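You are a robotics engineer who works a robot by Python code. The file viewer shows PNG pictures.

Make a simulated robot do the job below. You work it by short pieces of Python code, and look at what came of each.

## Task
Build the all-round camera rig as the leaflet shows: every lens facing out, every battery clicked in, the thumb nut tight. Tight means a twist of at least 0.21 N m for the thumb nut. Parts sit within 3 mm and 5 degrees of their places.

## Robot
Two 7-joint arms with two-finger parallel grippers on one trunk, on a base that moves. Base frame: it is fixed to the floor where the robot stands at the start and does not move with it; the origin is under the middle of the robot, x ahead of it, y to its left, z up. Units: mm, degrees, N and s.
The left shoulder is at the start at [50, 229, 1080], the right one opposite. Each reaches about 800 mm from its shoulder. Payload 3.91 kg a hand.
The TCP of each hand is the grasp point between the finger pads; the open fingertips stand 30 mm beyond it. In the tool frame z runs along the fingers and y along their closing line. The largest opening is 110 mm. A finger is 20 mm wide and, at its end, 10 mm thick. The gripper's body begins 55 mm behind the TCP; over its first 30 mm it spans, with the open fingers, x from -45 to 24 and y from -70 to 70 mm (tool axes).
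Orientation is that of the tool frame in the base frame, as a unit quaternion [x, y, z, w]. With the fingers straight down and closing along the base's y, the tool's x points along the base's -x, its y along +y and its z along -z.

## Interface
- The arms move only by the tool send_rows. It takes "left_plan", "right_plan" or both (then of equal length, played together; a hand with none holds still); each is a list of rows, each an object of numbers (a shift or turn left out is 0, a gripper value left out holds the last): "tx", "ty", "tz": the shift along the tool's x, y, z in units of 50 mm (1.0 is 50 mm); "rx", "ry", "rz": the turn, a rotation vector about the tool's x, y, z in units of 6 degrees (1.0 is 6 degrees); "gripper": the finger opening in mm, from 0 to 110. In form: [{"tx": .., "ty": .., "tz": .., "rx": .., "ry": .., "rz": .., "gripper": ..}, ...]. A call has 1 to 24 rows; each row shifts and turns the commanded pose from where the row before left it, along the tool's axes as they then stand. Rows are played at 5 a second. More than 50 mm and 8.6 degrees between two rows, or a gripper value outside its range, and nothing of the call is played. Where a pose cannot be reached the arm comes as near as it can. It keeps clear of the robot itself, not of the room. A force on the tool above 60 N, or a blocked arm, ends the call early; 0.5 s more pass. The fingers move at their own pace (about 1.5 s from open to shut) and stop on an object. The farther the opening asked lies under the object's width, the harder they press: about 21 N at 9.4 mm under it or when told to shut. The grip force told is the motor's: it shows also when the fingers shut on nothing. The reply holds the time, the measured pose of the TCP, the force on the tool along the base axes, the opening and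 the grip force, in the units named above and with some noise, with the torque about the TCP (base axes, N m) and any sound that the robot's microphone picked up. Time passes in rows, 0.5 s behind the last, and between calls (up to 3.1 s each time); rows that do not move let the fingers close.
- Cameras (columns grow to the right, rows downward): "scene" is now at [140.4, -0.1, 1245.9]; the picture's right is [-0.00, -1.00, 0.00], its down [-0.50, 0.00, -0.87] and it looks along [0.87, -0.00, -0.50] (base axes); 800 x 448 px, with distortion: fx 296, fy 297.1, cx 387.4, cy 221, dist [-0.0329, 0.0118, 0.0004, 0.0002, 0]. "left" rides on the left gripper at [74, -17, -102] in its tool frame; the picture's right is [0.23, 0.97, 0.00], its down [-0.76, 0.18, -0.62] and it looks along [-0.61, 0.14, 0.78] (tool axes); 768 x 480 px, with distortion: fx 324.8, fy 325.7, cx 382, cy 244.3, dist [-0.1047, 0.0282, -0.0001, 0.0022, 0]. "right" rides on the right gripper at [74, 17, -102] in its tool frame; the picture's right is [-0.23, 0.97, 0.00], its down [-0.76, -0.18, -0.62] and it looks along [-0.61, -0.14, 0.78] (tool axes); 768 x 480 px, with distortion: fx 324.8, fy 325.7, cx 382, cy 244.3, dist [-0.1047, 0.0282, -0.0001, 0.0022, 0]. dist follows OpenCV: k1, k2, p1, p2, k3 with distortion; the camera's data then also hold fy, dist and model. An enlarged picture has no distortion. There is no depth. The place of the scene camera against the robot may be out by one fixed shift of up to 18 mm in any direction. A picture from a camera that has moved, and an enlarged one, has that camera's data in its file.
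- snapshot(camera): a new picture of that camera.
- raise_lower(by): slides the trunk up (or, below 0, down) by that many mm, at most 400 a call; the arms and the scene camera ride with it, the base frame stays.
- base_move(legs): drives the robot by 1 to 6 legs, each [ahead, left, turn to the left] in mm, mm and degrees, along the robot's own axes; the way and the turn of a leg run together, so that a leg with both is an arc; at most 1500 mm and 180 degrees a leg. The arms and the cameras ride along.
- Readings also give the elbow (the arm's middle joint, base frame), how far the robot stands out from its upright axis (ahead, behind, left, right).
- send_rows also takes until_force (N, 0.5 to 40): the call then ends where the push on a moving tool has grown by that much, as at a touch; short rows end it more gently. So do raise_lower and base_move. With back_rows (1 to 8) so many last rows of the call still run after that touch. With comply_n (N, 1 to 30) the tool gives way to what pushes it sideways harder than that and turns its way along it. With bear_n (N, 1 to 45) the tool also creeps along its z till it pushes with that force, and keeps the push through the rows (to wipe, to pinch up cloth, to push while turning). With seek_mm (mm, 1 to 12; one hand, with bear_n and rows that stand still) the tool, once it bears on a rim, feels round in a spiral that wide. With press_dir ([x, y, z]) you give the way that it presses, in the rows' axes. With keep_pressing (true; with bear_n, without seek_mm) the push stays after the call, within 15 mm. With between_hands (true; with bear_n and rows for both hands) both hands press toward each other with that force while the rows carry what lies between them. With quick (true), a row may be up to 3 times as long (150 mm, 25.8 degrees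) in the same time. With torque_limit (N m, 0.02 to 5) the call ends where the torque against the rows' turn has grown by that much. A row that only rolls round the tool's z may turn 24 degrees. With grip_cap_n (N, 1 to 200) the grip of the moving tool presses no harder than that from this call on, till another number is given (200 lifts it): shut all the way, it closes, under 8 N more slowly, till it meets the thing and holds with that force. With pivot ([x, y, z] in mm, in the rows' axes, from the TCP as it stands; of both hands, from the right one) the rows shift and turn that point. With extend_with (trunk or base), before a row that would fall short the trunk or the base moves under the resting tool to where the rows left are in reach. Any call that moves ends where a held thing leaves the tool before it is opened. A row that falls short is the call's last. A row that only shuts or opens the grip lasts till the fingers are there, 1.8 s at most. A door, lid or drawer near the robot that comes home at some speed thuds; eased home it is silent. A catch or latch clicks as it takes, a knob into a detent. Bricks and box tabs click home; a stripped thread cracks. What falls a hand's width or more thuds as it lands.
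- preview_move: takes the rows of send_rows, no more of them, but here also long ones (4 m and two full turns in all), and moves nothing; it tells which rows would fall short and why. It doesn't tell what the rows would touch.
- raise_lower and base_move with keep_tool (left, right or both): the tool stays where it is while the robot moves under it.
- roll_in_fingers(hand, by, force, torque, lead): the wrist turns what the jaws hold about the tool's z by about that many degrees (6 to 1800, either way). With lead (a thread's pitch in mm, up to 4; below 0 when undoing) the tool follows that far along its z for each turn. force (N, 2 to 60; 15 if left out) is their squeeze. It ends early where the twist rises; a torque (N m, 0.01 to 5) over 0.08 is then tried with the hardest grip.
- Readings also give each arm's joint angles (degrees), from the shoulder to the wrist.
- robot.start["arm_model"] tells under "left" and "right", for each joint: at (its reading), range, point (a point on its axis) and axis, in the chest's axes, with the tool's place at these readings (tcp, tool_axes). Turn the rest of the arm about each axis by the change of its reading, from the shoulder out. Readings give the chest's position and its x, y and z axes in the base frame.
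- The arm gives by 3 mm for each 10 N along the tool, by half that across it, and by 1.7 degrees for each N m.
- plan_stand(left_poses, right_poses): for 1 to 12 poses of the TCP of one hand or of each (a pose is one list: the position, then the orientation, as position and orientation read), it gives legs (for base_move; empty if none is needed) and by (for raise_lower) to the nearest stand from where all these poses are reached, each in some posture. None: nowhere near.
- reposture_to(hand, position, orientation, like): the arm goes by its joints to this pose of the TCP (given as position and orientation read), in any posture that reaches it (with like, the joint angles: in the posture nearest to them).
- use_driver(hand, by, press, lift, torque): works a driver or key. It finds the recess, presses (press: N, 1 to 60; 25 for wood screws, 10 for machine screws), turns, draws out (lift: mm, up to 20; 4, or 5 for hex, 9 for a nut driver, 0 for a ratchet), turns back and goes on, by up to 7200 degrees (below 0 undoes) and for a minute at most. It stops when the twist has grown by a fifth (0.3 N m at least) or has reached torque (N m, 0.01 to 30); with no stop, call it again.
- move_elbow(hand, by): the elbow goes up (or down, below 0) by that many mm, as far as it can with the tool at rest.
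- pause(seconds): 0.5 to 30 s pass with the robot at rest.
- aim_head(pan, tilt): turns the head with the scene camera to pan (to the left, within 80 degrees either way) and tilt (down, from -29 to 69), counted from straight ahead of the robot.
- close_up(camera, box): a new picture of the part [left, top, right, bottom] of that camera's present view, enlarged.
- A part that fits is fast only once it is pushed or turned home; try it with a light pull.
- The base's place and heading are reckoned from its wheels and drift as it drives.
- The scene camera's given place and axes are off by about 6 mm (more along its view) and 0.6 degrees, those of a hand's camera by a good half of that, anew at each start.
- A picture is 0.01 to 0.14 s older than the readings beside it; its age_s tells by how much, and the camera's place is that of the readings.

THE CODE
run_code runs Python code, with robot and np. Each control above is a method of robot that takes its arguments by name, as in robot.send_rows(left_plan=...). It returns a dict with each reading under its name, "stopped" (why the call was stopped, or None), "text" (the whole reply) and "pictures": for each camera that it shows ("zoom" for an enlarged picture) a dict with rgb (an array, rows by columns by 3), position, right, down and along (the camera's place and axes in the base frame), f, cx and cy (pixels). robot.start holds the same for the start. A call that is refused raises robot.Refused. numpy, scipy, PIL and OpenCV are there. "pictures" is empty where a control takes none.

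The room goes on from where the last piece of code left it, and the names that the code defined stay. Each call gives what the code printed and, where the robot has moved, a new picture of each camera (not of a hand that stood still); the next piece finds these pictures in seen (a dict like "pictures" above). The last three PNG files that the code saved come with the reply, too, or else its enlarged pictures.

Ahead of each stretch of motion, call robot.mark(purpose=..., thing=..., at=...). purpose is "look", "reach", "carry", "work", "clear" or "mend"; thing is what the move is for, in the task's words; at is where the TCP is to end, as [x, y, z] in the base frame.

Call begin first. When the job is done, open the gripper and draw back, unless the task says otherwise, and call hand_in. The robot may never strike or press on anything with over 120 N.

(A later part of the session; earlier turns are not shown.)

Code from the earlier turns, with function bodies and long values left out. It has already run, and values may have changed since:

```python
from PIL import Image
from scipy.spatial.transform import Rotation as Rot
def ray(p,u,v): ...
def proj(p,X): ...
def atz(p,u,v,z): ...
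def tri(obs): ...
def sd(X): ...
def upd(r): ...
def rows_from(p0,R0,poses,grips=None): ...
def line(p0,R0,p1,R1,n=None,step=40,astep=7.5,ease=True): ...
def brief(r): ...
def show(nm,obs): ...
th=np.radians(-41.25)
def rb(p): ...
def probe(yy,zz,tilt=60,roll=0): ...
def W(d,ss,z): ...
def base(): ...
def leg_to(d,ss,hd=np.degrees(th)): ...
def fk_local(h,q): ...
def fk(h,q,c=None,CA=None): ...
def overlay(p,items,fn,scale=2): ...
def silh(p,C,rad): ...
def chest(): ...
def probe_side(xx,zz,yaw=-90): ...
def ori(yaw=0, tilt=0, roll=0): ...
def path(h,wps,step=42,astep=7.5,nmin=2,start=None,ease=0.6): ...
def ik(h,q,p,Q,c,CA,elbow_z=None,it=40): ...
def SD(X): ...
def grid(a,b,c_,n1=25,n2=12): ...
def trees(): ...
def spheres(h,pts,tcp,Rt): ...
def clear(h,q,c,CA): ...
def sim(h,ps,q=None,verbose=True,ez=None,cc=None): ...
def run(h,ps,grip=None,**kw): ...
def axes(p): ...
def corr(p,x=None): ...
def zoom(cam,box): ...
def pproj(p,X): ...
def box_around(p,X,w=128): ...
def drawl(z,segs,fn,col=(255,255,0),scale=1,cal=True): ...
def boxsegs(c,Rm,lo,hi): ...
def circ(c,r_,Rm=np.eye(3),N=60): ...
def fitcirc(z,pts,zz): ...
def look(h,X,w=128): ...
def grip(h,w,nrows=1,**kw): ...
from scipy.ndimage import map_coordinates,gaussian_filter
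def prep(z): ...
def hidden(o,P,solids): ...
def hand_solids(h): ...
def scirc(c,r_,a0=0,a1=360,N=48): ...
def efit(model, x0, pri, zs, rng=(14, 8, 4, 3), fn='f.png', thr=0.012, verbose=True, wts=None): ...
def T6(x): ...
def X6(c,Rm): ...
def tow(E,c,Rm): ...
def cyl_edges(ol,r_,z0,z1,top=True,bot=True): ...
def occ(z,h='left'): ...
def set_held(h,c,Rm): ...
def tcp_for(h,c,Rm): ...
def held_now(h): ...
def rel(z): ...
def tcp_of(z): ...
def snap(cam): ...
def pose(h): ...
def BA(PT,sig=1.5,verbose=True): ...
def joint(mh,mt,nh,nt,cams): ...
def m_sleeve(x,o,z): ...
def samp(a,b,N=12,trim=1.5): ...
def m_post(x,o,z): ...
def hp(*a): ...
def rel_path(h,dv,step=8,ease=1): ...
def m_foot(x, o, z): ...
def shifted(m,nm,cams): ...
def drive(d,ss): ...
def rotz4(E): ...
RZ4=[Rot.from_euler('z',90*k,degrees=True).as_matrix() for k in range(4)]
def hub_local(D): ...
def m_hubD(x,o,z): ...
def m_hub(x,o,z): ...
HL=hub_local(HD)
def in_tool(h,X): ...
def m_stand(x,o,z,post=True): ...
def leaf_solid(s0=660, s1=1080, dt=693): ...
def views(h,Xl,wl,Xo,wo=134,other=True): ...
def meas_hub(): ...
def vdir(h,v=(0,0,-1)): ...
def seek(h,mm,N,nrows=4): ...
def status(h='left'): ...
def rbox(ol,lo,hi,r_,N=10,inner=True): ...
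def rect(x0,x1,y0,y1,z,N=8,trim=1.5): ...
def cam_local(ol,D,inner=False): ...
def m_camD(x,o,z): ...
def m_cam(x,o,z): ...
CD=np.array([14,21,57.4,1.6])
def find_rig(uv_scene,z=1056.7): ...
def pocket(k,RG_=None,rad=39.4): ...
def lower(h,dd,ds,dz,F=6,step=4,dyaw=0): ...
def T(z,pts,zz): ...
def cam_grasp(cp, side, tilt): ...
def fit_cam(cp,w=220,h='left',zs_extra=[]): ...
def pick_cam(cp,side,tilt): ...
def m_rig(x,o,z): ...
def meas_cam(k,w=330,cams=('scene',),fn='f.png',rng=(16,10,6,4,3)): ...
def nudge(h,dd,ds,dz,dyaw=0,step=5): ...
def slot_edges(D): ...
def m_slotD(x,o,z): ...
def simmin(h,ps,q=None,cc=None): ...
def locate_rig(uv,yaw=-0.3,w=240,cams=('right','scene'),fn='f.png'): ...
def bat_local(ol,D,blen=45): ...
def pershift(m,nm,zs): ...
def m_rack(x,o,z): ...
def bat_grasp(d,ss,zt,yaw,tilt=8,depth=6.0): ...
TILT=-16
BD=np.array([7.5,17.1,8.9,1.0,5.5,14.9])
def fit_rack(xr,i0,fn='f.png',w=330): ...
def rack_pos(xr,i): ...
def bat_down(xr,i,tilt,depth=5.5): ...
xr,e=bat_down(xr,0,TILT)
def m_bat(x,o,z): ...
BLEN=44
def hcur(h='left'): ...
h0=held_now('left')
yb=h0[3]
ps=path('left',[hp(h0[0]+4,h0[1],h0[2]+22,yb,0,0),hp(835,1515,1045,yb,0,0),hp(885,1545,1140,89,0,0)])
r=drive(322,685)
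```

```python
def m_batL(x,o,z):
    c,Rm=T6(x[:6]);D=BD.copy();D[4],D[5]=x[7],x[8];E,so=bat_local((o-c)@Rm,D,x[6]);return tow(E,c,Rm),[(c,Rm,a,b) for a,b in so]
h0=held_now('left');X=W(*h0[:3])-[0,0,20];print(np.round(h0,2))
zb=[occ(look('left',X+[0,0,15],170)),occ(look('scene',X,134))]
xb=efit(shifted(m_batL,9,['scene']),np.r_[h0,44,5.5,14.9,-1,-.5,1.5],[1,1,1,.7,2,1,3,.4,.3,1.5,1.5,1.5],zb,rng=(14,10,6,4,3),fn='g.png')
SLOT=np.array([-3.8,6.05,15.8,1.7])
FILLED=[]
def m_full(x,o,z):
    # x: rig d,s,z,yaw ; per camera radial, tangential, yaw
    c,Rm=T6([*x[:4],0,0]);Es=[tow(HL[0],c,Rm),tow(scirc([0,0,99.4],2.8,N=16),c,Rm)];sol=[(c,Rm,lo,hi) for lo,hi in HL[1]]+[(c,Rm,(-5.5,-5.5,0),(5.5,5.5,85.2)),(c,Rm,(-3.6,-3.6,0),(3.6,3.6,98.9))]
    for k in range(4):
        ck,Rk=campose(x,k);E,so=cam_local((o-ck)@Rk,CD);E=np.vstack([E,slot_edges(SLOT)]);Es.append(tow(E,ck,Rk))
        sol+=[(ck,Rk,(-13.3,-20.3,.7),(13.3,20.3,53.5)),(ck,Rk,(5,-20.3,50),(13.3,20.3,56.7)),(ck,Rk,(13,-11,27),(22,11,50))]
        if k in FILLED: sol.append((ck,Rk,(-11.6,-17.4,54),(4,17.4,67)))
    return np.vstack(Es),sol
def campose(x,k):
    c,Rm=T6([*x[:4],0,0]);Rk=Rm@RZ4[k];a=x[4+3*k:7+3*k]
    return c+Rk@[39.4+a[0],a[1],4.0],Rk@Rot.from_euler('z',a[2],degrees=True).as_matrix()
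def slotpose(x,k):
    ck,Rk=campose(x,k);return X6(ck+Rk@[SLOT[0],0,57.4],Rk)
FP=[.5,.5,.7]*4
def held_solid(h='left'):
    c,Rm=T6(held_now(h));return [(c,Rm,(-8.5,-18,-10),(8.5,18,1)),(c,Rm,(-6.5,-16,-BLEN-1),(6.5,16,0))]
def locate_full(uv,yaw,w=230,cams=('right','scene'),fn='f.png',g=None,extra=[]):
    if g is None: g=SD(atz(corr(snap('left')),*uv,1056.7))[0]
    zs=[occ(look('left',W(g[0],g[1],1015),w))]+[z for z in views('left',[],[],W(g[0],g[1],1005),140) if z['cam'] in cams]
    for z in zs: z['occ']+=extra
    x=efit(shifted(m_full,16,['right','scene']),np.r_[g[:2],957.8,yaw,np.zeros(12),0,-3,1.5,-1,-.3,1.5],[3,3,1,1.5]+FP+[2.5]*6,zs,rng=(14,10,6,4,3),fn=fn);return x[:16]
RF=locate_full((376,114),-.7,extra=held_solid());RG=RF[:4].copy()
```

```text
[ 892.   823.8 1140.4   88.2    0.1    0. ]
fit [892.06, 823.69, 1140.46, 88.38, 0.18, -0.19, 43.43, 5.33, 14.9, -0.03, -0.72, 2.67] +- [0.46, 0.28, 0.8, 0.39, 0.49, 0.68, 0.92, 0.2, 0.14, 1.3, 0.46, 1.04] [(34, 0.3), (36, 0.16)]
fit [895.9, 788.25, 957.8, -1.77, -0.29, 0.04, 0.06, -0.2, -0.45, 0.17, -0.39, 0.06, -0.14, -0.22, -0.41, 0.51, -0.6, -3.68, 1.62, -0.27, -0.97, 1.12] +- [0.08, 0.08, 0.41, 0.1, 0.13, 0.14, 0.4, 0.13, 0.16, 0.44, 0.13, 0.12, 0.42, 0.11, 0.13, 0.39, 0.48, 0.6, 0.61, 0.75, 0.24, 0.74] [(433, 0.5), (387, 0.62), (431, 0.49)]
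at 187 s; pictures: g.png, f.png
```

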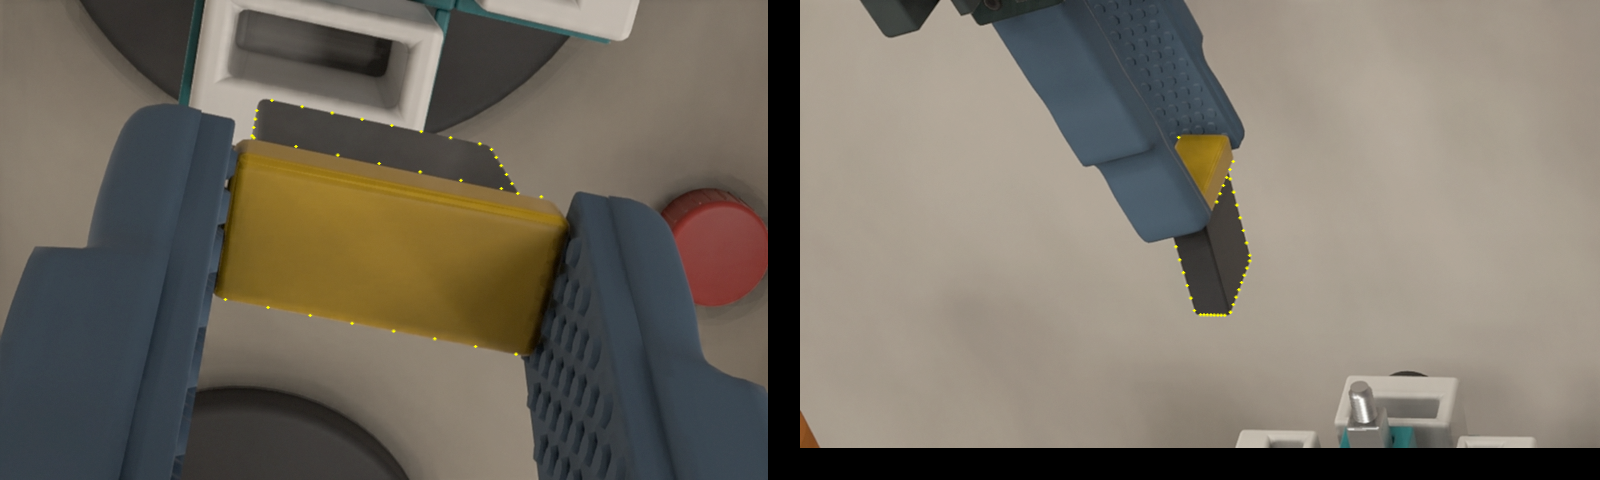

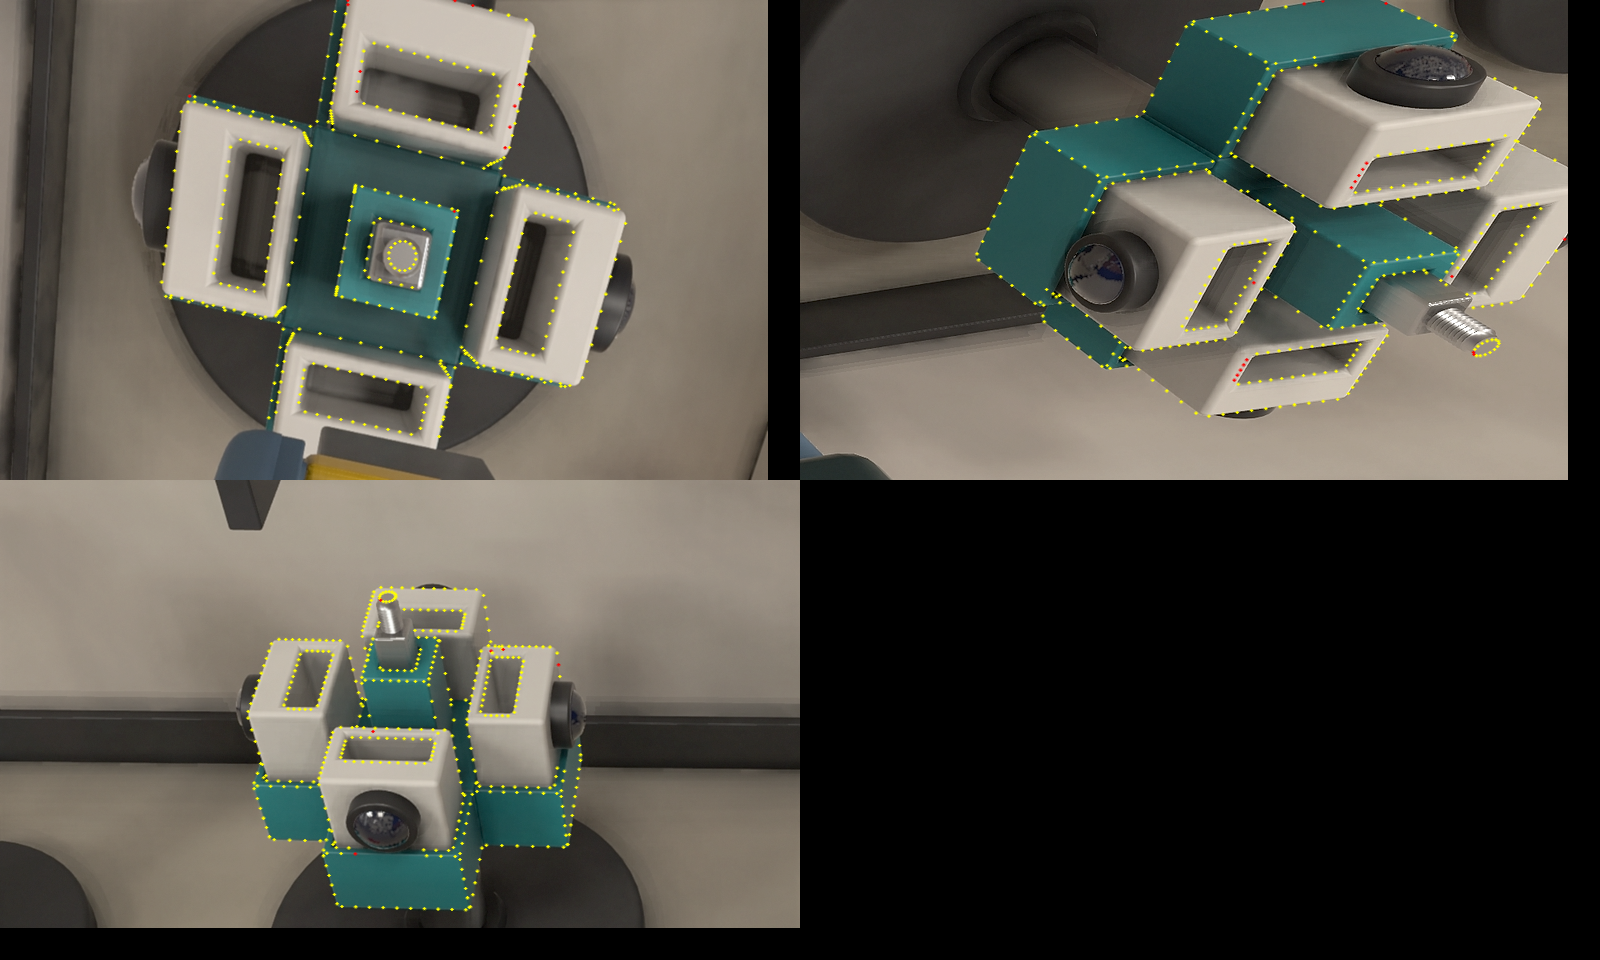

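```python
BLEN=43.5;BD[4]=5.35
set_held('left',*T6(xb[:6]));OFF=np.array([RG[0]-919.5,RG[1]-800,0])
def near(y,ref): return y+180*np.round((ref-y)/180)
def bat_hover(k,up=7,via=True):
    sp=slotpose(RF,k);yw=near(sp[3],held_now('left')[3]) if k in(1,3) else near(sp[3],0)
    return hp(sp[0],sp[1],sp[2]+up+BLEN,yw,0,0)
def meas_bat(k,w=300,cams=('scene','right'),rng=(14,10,6,4,3),fn='f.png'):
    h0=held_now('left');X=W(*h0[:3])-[0,0,BLEN]
    zs=[occ(look('left',X+[0,0,5],w))]+[z for z in views('left',[],[],X+[0,0,-5],134) if z['cam'] in cams]
    x=efit(joint(m_bat,m_full,6,16,['right','scene']),np.r_[h0,RF,0,-3,1.5,-1,-.3,1.5],[.4,.4,.5,.4,.6,.4,3,3,1.5,1]+[.2,.2,.3]*4+[2.5]*6,zs,rng=rng,fn=fn,verbose=False)
    sp=slotpose(x[6:22],k);c_,Rm=T6(x[:6]);bt=SD(c_-Rm[:,2]*BLEN)[0]
    m=np.array([sp[0]-bt[0],sp[1]-bt[1],near(sp[3],x[3])-x[3]]);print('bat',np.round(x[:6],2).tolist(),'rig',np.round(x[6:10],2).tolist());print('miss d,s,yaw',np.round(m,2).tolist(),'bottom above top',round(bt[2]-sp[2],2));return x,m
r=run('left',path('left',[bat_hover(1)],step=22));x,m=meas_bat(1,rng=(22,14,10,6,4,3))
```

```text
left t 188.2 | tcp [ 895.9  830.1 1092.3] yaw,tilt,roll [88.33, -15.78, 0.07] open 33.2 grip 21.0 F [-0.4 -0.2 -0.8] T [0.02, 0.02, -0.01]
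   q [100.8, 30.2, -111.6, 68.0, 119.1, -70.9, 118.7] clear ((28, 'post', 'tip'), (49, 'body'), array([ 643.2, 1031.4, 1329. ])) chest [ 322.6  659.8 1284.2]
bat [895.73, 822.58, 1069.46, 88.39, 0.16, -0.24] rig [894.27, 787.98, 955.83, -1.79]
miss d,s,yaw [0.07, 0.94, 0.07] bottom above top 8.73
at 188 s; pictures: scene, left, f.png
```

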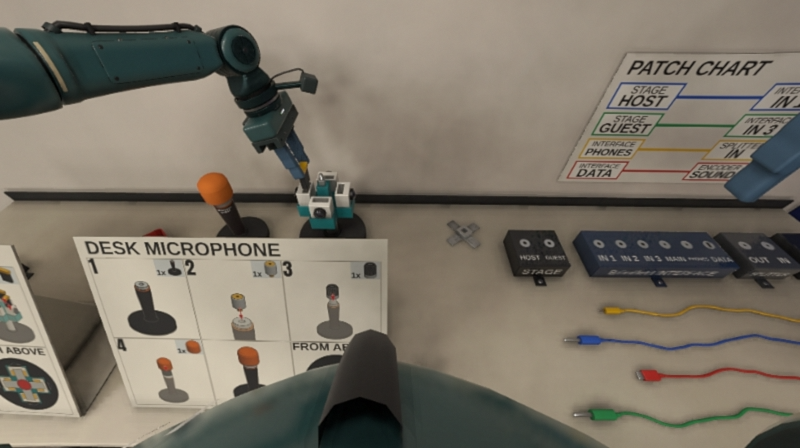

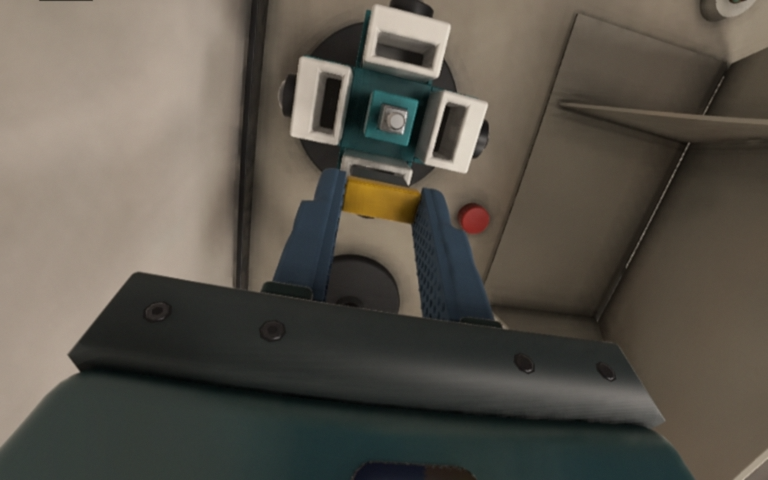

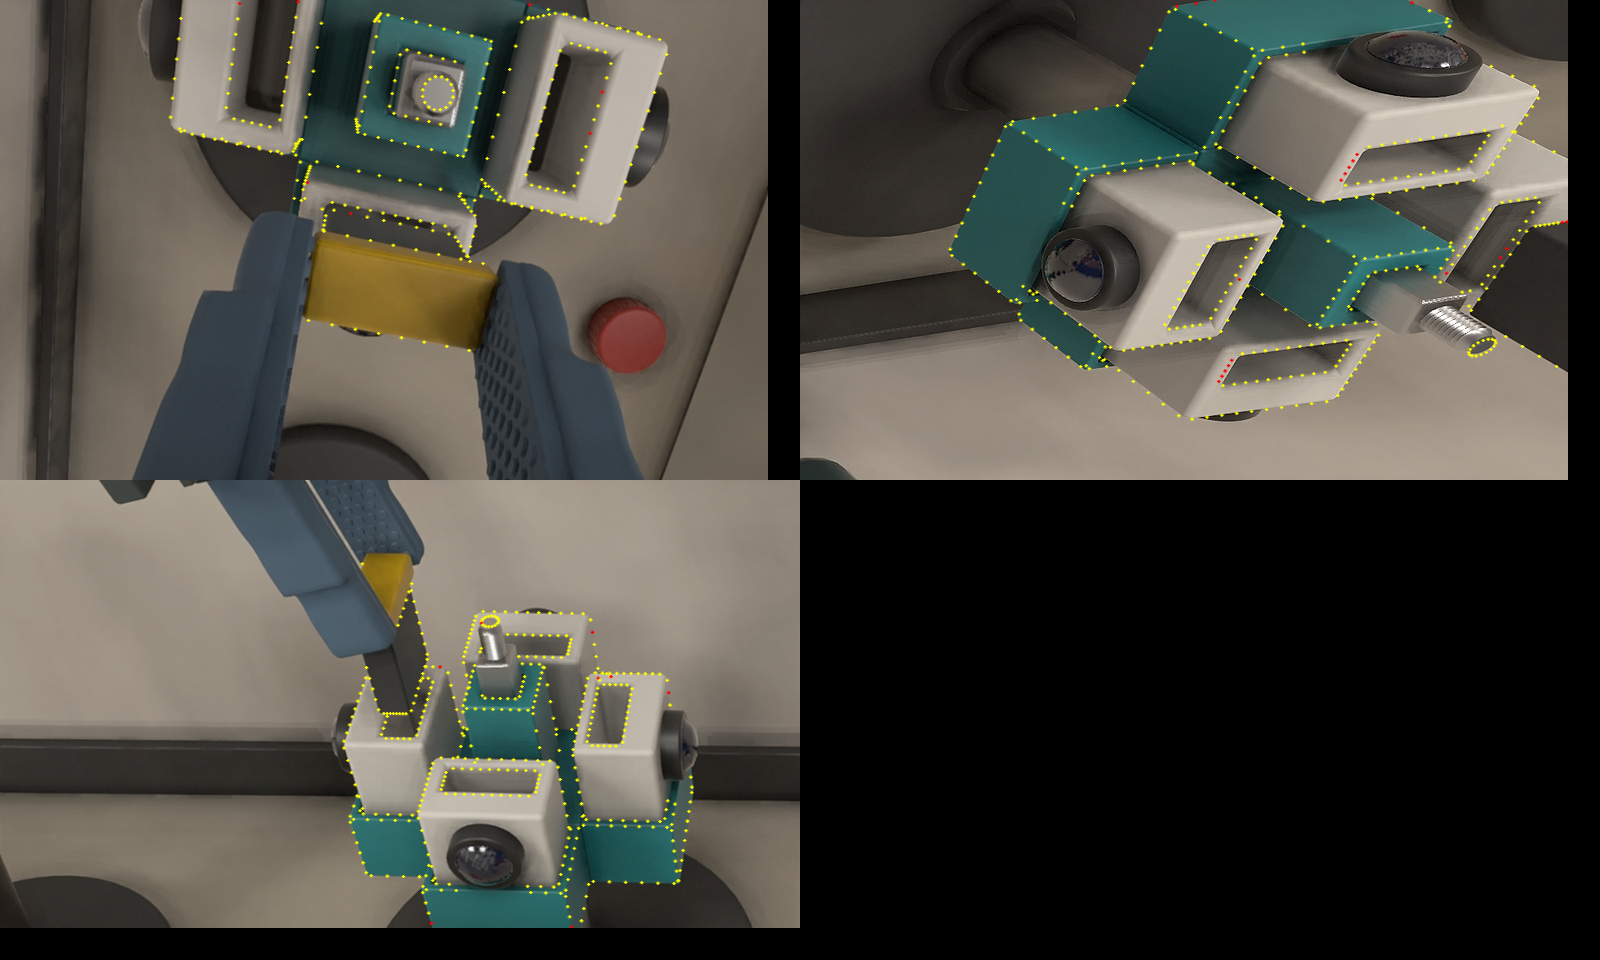

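```python
set_held('left',*T6(x[:6]));RF=x[6:22].copy();RG=RF[:4].copy()
r,hn=lower('left',m[0],m[1],46,F=5,dyaw=m[2]);print('cap top above camera top',hn[2]-slotpose(RF,1)[2])
```

```text
left t 190.8 | tcp [ 897.5  831.7 1062.4] yaw,tilt,roll [88.45, -15.88, 0.08] open 33.2 grip 21.0 F [-0.2 -0.7 -1.5] T [-0.06, 0.04, 0.02]
   q [98.3, 29.9, -113.3, 67.5, 119.0, -67.5, 117.5] clear ((23, 'post', 'tip'), (50, 'body'), array([ 644.5, 1030.2, 1317.1])) chest [ 321.5  659.8 1284.7]
   >> stopped in row 10 (left hand): the force on the tool changed by as much as was asked; the commanded pose now lies on the row's line, as far along as the tool got
held [897.36, 824.1, 1039.6, 88.51, 0.26, -0.22]
cap top above camera top 22.370731978721437
at 191 s; pictures: scene, left
```

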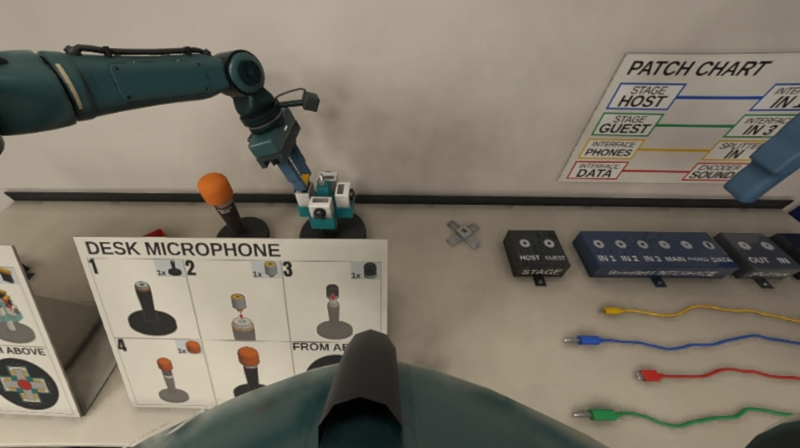

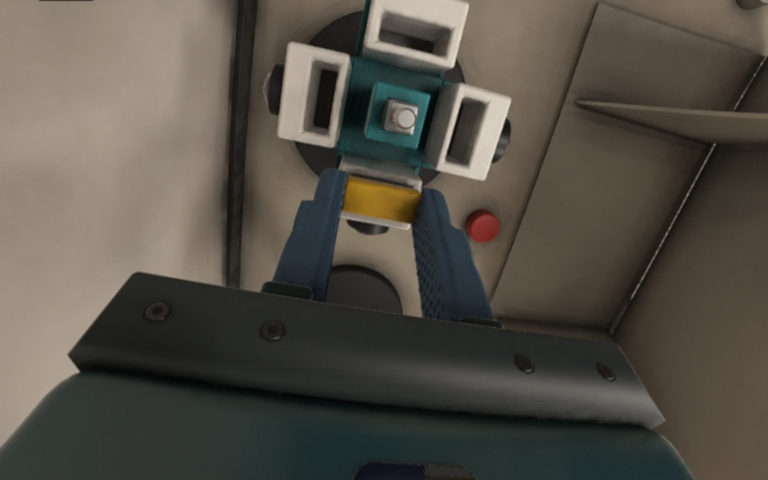

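```python
x,m=meas_bat(1)
```

```text
bat [897.24, 824.07, 1039.76, 88.52, 0.32, -0.23] rig [896.15, 787.56, 956.13, -1.61]
miss d,s,yaw [0.28, -0.63, 0.07] bottom above top -21.28
at 191 s; pictures: f.png
```

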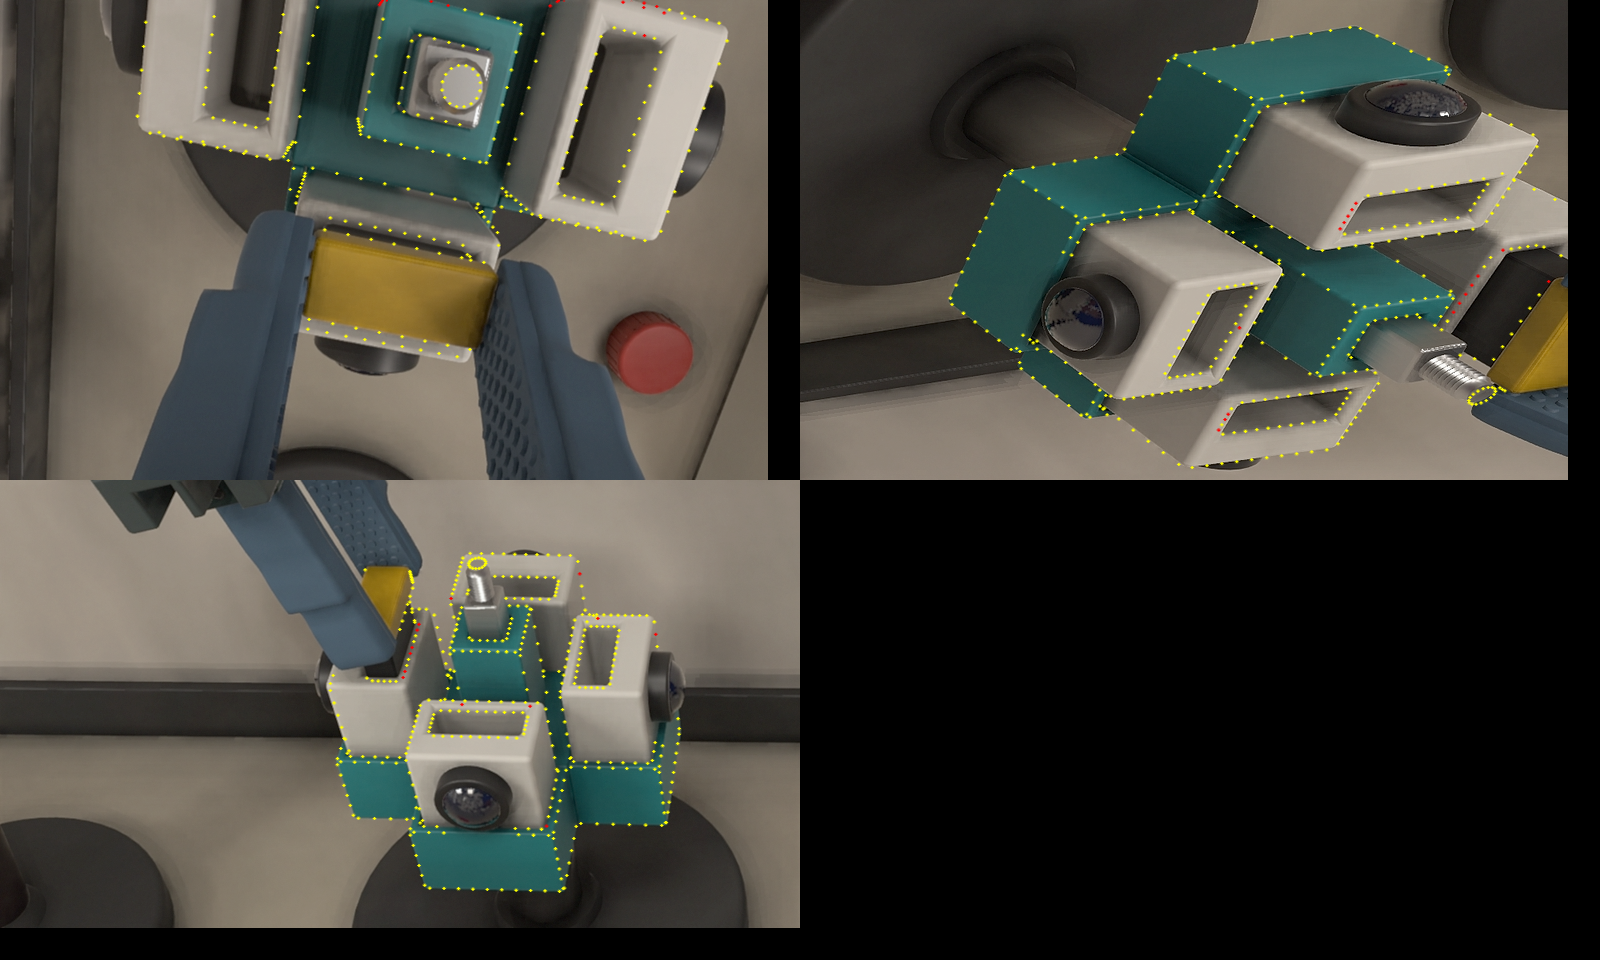

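```python
set_held('left',*T6(x[:6]));RF=x[6:22].copy()
robot.mark(purpose='work',thing='battery',at=(pose('left')[0]-[0,0,13.3]).tolist())
r,hn=lower('left',.1,-.3,22,F=20,step=2);print('cap top above camera top',hn[2]-slotpose(RF,1)[2])
```

```text
left t 193.3 | tcp [ 897.2  832.3 1051. ] yaw,tilt,roll [88.58, -15.78, -0.0] open 33.2 grip 21.0 F [ 0.6  1.3 11.1] T [-0.03, 0.0, 0.02]
   q [96.7, 29.4, -113.2, 66.6, 118.3, -66.5, 117.2] clear ((21, 'post', 'tip'), (49, 'body'), array([ 645.9, 1025.7, 1309.7])) chest [ 320.9  657.8 1284.5]
held [896.96, 824.71, 1028.39, 88.67, 0.22, -0.31]
cap top above camera top 10.857273029311386
at 193 s; pictures: scene, left
```

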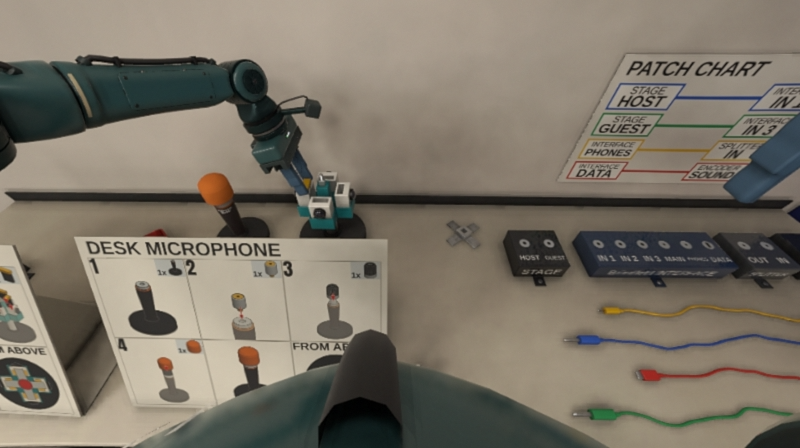

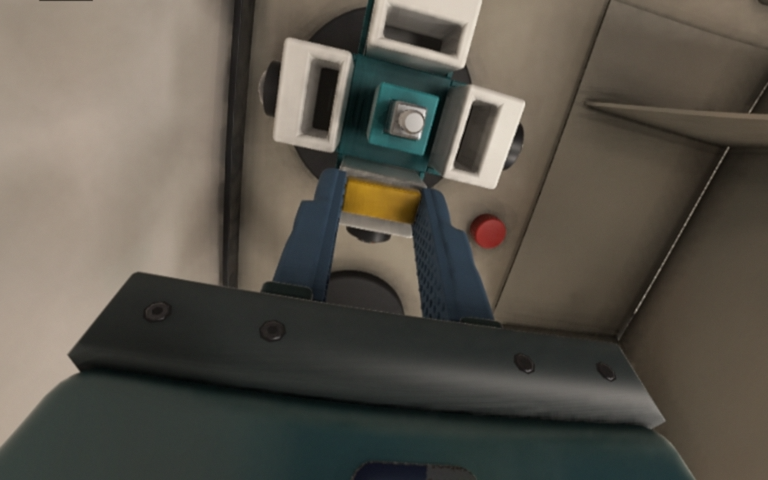

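```python
print(r['text']);x,m=meas_bat(1);print('cap top above',x[2]-slotpose(x[6:22],1)[2])
sp=slotpose(RF,1);z=look('scene',W(*sp[:3]),100);z2=look('right',W(*sp[:3]),100)
Image.fromarray(z['rgb']).save('g.png');Image.fromarray(z2['rgb']).save('h.png')
```

```text
t: 193.3
left_position: [1223.0, 32.9, 1051.3]
left_orientation: [-0.397, 0.907, -0.055, -0.127]
left_wrist_force: [1.3, 0.6, 11.1]
left_ft_torque: [-0.03, 0.0, 0.02]
left_opening: 33.2
left_finger_force: 21.0
left_joint angles: [96.7, 29.4, -113.2, 66.6, 118.3, -66.5, 117.2]
left_elbow: [1161.7, 345.0, 1308.8]
right_position: [665.4, -171.3, 1296.3]
right_orientation: [0.349, 0.937, -0.001, 0.001]
right_wrist_force: [-0.3, 0.4, -0.2]
right_ft_torque: [-0.01, 0.0, 0.02]
right_opening: 109.8
right_finger_force: 0.1
right_joint angles: [156.4, 79.2, -118.8, 121.1, -60.0, 114.9, -134.5]
right_elbow: [400.4, -176.2, 1346.8]
left joints allow a turn about the tool's z of: [290.0, -70.0]
trunk travel left (down, up): [-505.0, -2.0]
robot x, y, heading: [675.9, 285.1, -40.5]
stands out: [634.0, 295.0, 437.0, 596.0]
chest position: [675.0, 283.0, 1284.5]
chest axes: [[0.7574, -0.6529, 0.0011], [0.6529, 0.7574, 0.0002], [-0.0009, 0.0006, 1.0]]
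head pan, tilt: [0.1, 48.0]
bat [896.95, 824.31, 1028.38, 88.7, 0.31, -0.34] rig [894.84, 788.97, 957.05, -1.91]
miss d,s,yaw [-0.51, 0.6, -0.42] bottom above top -33.57
cap top above 9.929327734837443
at 193 s; pictures: f.png, g.png, h.png
```

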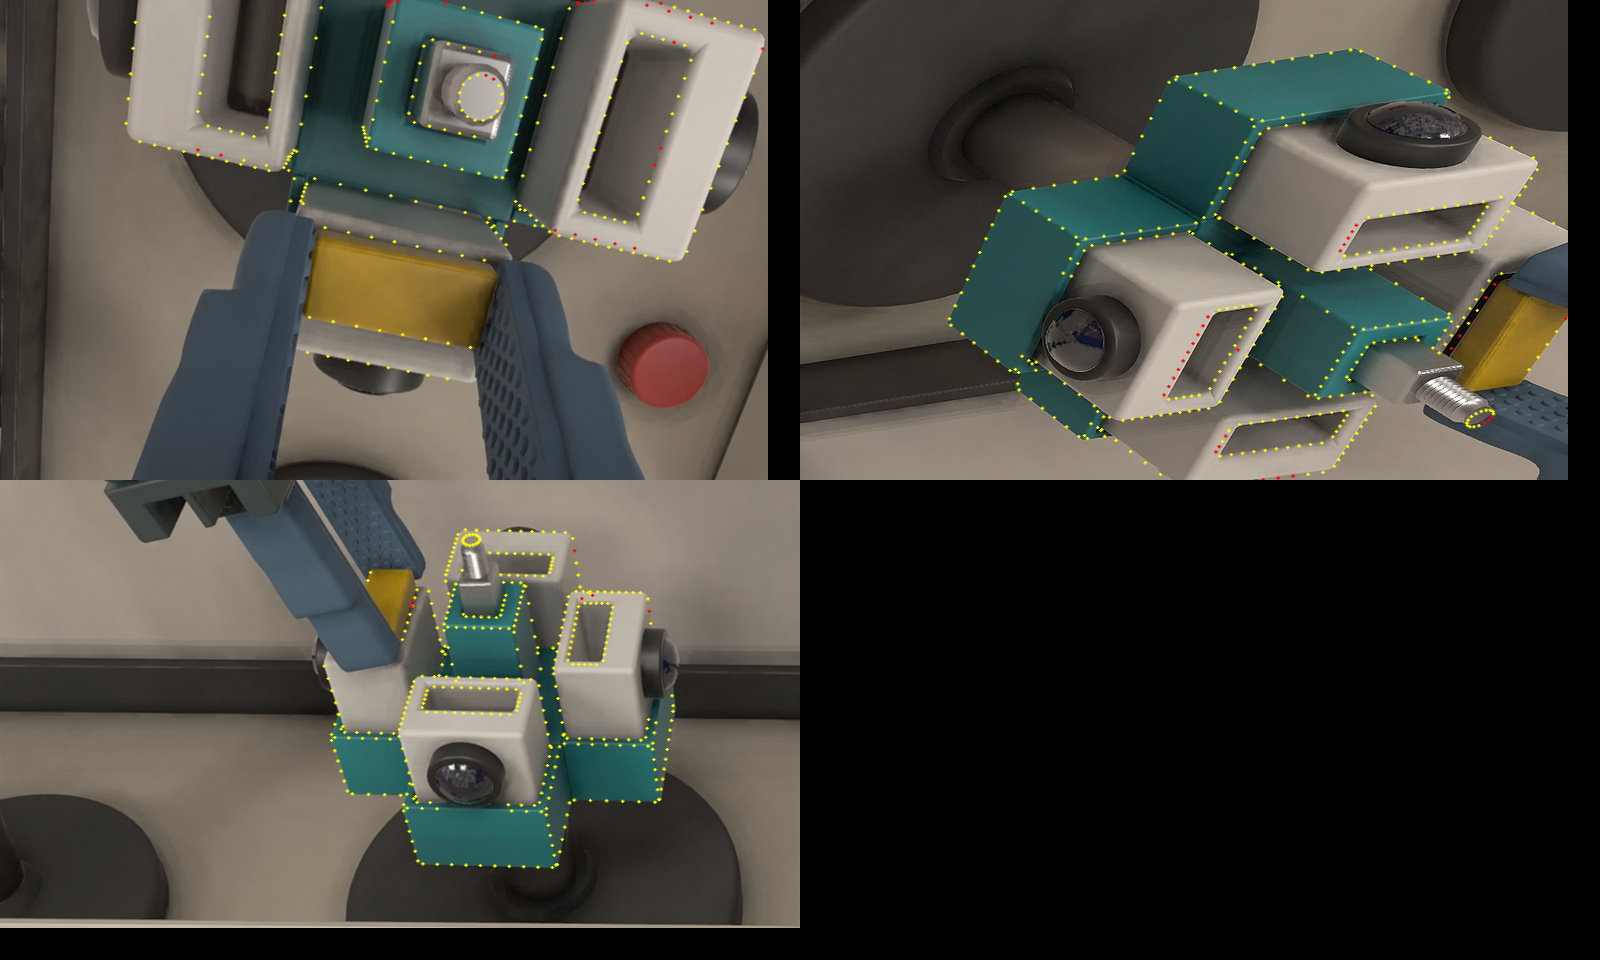

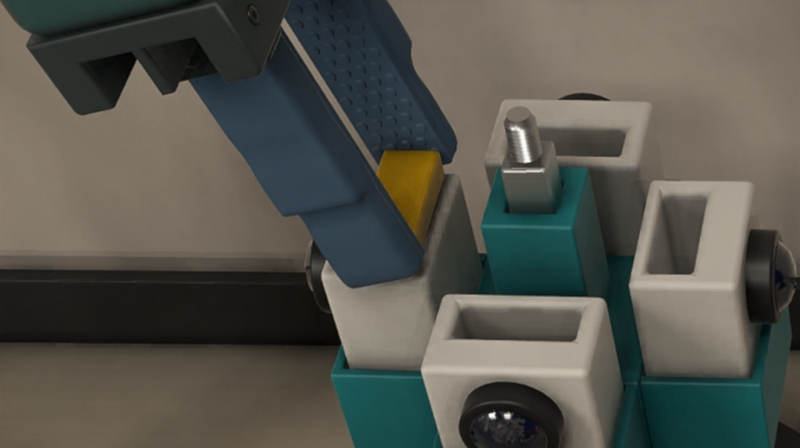

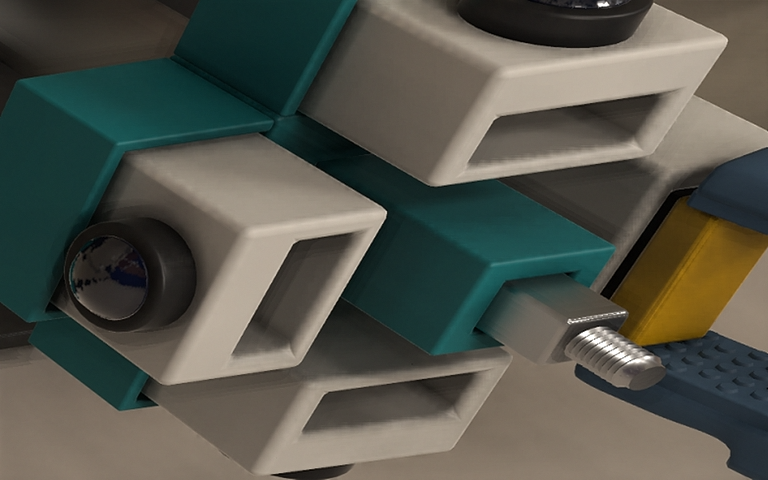

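```python
set_held('left',*T6(x[:6]));RF=x[6:22].copy()
r=run('left',rel_path('left',(0,0,-8),step=1.5),until_force=14);hn=held_now('left');print('cap top above camera top',hn[2]-slotpose(RF,1)[2])
z=look('scene',W(*sp[:3]),100);z2=look('right',W(*sp[:3]),100)
Image.fromarray(z['rgb']).save('g.png');Image.fromarray(z2['rgb']).save('h.png')
```

```text
left t 194.8 | tcp [ 897.1  832.5 1050.8] yaw,tilt,roll [88.62, -15.9, -0.03] open 33.2 grip 21.3 F [-1.2  2.4 24.6] T [0.12, 0.17, 0.04]
   q [96.4, 29.3, -112.9, 66.1, 118.2, -66.6, 117.0] clear ((23, 'post', 'tip'), (48, 'body'), array([ 645.6, 1026.7, 1309.4])) chest [ 320.3  659.3 1285. ]
   >> heard: snap
cap top above camera top 9.649496760913735
at 195 s; pictures: scene, g.png, h.png
```

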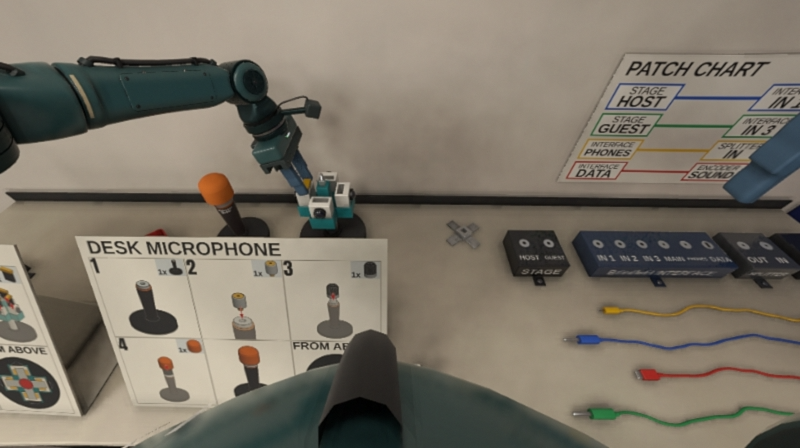

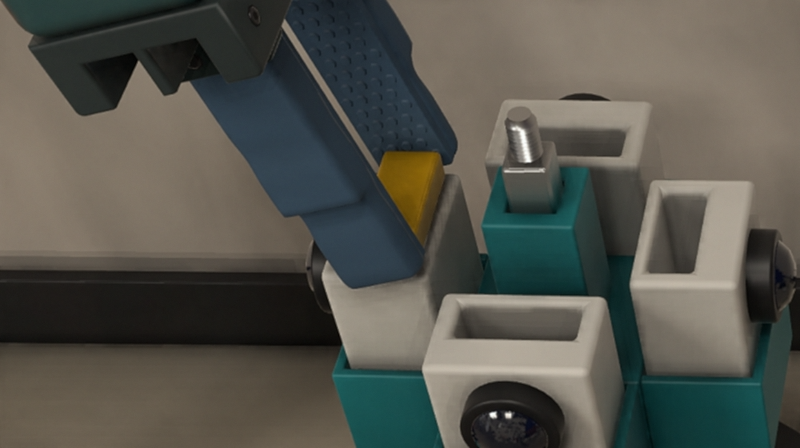

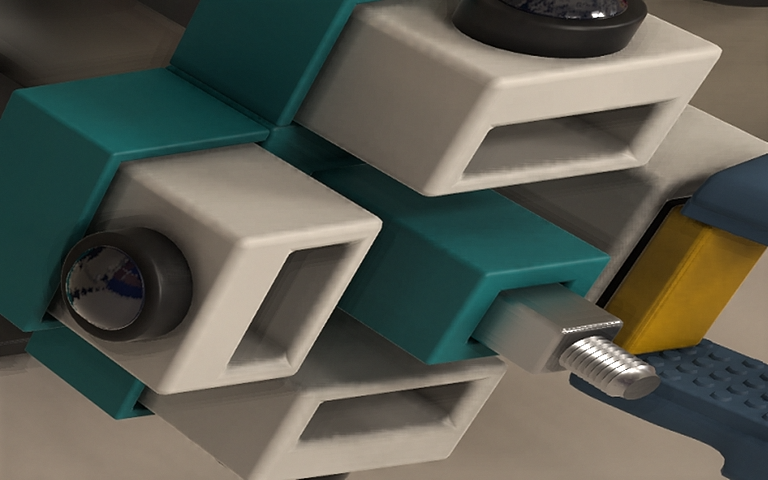

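```python
robot.mark(purpose='clear',thing='battery',at=W(895,835,1100).tolist())
r=run('left',rel_path('left',(0,0,13),step=5))
r=grip('left',46)
FILLED.append(1)
z=look('scene',W(*sp[:3]),100);z2=look('right',W(*sp[:3]),100)
Image.fromarray(z['rgb']).save('g.png');Image.fromarray(z2['rgb']).save('h.png')
def wall_fit():
    sc=corr(snap('scene'));g=sc['rgb'].astype(float).mean(2);P=[]
    for u in range(20,780,8):
        col=gaussian_filter(g[175:225,u-1:u+2].mean(1),.6);dg=np.diff(col);i=int(dg.argmax())
        if dg[i]>15 and 3<i<len(dg)-2 and col[i-2]<70:
            o=.5*(dg[i-1]-dg[i+1])/(dg[i-1]-2*dg[i]+dg[i+1]);P.append(SD(atz(sc,u,175+i+.5+o,859.7))[0])
    P=np.array(P);best=None
    for a in range(len(P)):
        for b in range(a+10,len(P),3):
            k=(P[b,0]-P[a,0])/(P[b,1]-P[a,1]);inl=np.abs(P[:,0]-P[a,0]-k*(P[:,1]-P[a,1]))<4
            if best is None or inl.sum()>best.sum(): best=inl
    k,d0=np.polyfit(P[best,1],P[best,0],1);O=sd(base()[0])
    print('wall: d(s)=%.1f%+.4f s  (%.2f deg), n=%d; robot to strip %.1f; heading vs wall %.2f'%(d0,k,np.degrees(np.arctan(k)),best.sum(),d0+k*O[1]-O[0],base()[1]-np.degrees(th)+np.degrees(np.arctan(k))));return d0,k
WF=wall_fit()
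```

```text
left t 195.7 | tcp [ 897.7  831.3 1050.8] yaw,tilt,roll [88.52, -15.59, 0.1] open 33.2 grip 20.9 F [0.3 0.5 3.3] T [-0.1, -0.02, 0.02]
   q [96.7, 29.5, -112.8, 66.8, 117.8, -66.8, 117.6] clear ((22, 'post', 'tip'), (47, 'body'), array([ 647.9, 1027.6, 1310.2])) chest [ 323.   659.3 1285.3]
left t 196.2 | tcp [ 897.6  831.7 1050.6] yaw,tilt,roll [88.58, -15.58, 0.08] open 46.0 grip 0.0 F [0.2 0.5 2.3] T [0.05, 0.03, 0.02]
   q [96.6, 29.6, -112.8, 66.8, 117.8, -66.8, 117.6] clear ((23, 'post', 'tip'), (48, 'body'), array([ 647.4, 1028.2, 1310.1])) chest [ 322.8  659.3 1285.6]
   >> left_mean force: [-0.01, -0.46, 3.25]
   >> right_mean force: [-0.05, -0.12, -0.03]
wall: d(s)=1007.2+0.0099 s  (0.57 deg), n=77; robot to strip 693.6; heading vs wall 1.32
at 196 s; pictures: scene, left, g.png, h.png
```

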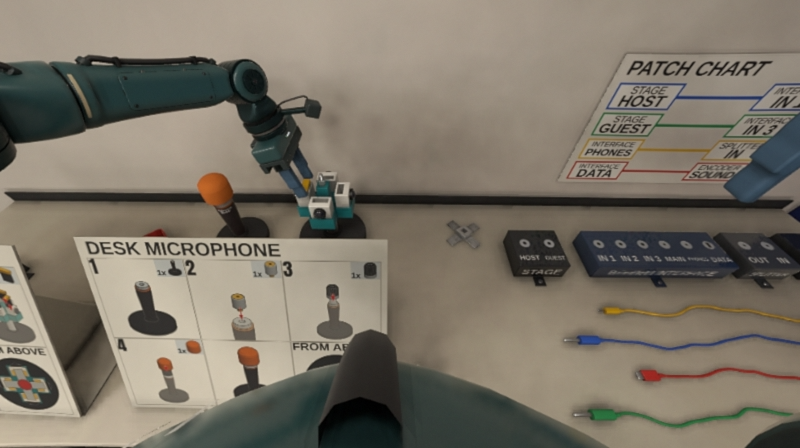

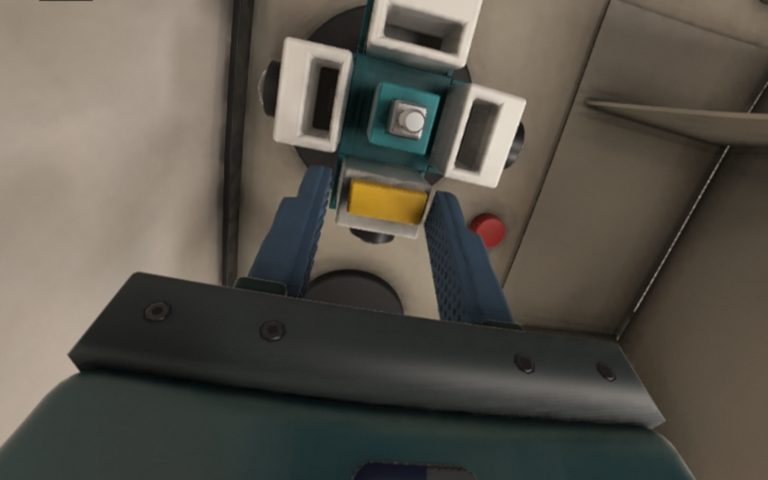

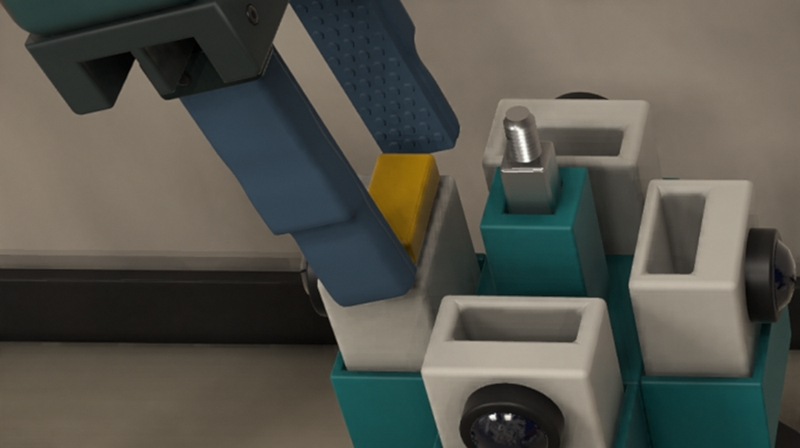

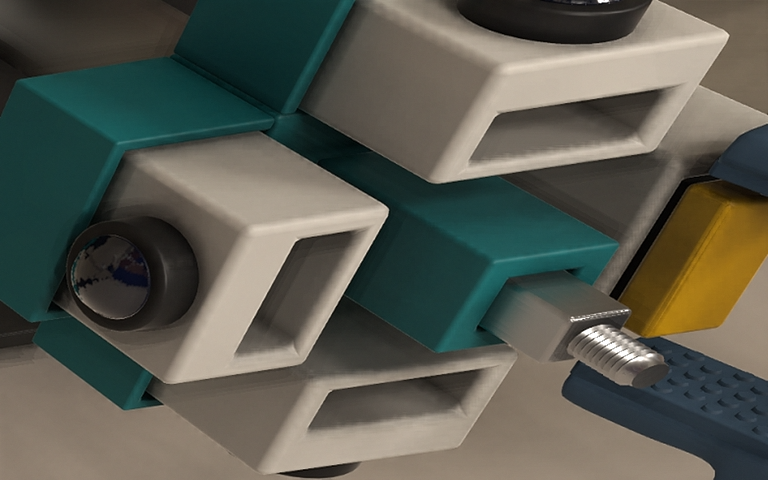

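```python
p,Q=pose('left')
r=run('left',path('left',[(p+W(0,3,50),Q)],step=20),grip=52)
def m_seat(k):
    def m(x,o,z):
        E1,s1=m_full(x[:16],o,z);s1=[a for a in s1 if a[2]!=(-11.6,-17.4,54) or np.linalg.norm(a[0]-campose(x,k)[0])>1]
        ck,Rk=campose(x,k);c=ck+Rk@[SLOT[0]+x[16],x[17],57.4+x[18]];D=BD.copy();D[2]=x[19]
        ol=(o-c)@Rk;E=rbox(ol,(-D[0],-D[1],-D[2]),(D[0],D[1],0),D[3],N=12,inner=False)
        return np.vstack([E1,tow(E,c,Rk)]),s1+[(c,Rk,(-7,-16.6,-D[2]+.5),(7,16.6,-.5))]
    return m
def seat(k,w=260):
    sp=slotpose(RF,k);X=W(*sp[:3])
    zs=[occ(look('left',(X+W(*RF[:2],1019))/2,w))]+views('left',[],[],X,134)
    x=efit(shifted(m_seat(k),20,['right','scene']),np.r_[RF,0,0,9.7,8.9,0,-3,1.5,-1,-.3,1.5],[3,3,1.5,1]+[.4,.4,.5]*4+[.5,.5,2,.5]+[2.5]*6,zs,rng=(14,10,6,4,3),verbose=False)
    print('rig',np.round(x[:4],2).tolist(),'cams',np.round(x[4:16],2).tolist(),'battery x,y,top above camera,cap h',np.round(x[16:20],2).tolist());return x
xs=seat(1)
```

```text
left t 197.8 | tcp [ 896.6  834.5 1096.7] yaw,tilt,roll [88.68, -15.52, 0.17] open 52.3 grip 0.1 F [-0.4  0.6 -0.5] T [0.03, 0.05, 0.0]
   q [101.7, 30.5, -112.5, 68.2, 119.8, -71.0, 118.6] clear ((34, 'post', 'tip'), (49, 'body'), array([ 642.3, 1033.6, 1333.2])) chest [ 323.1  660.4 1284.6]
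rig [895.5, 788.61, 955.66, -1.56] cams [-0.1, -0.12, 0.07, 0.27, -0.06, 0.04, -0.49, 0.12, -0.32, -0.36, -0.25, 0.73] battery x,y,top above camera,cap h [-0.47, 0.02, 9.47, 9.43]
at 198 s; pictures: scene, left, f.png
```

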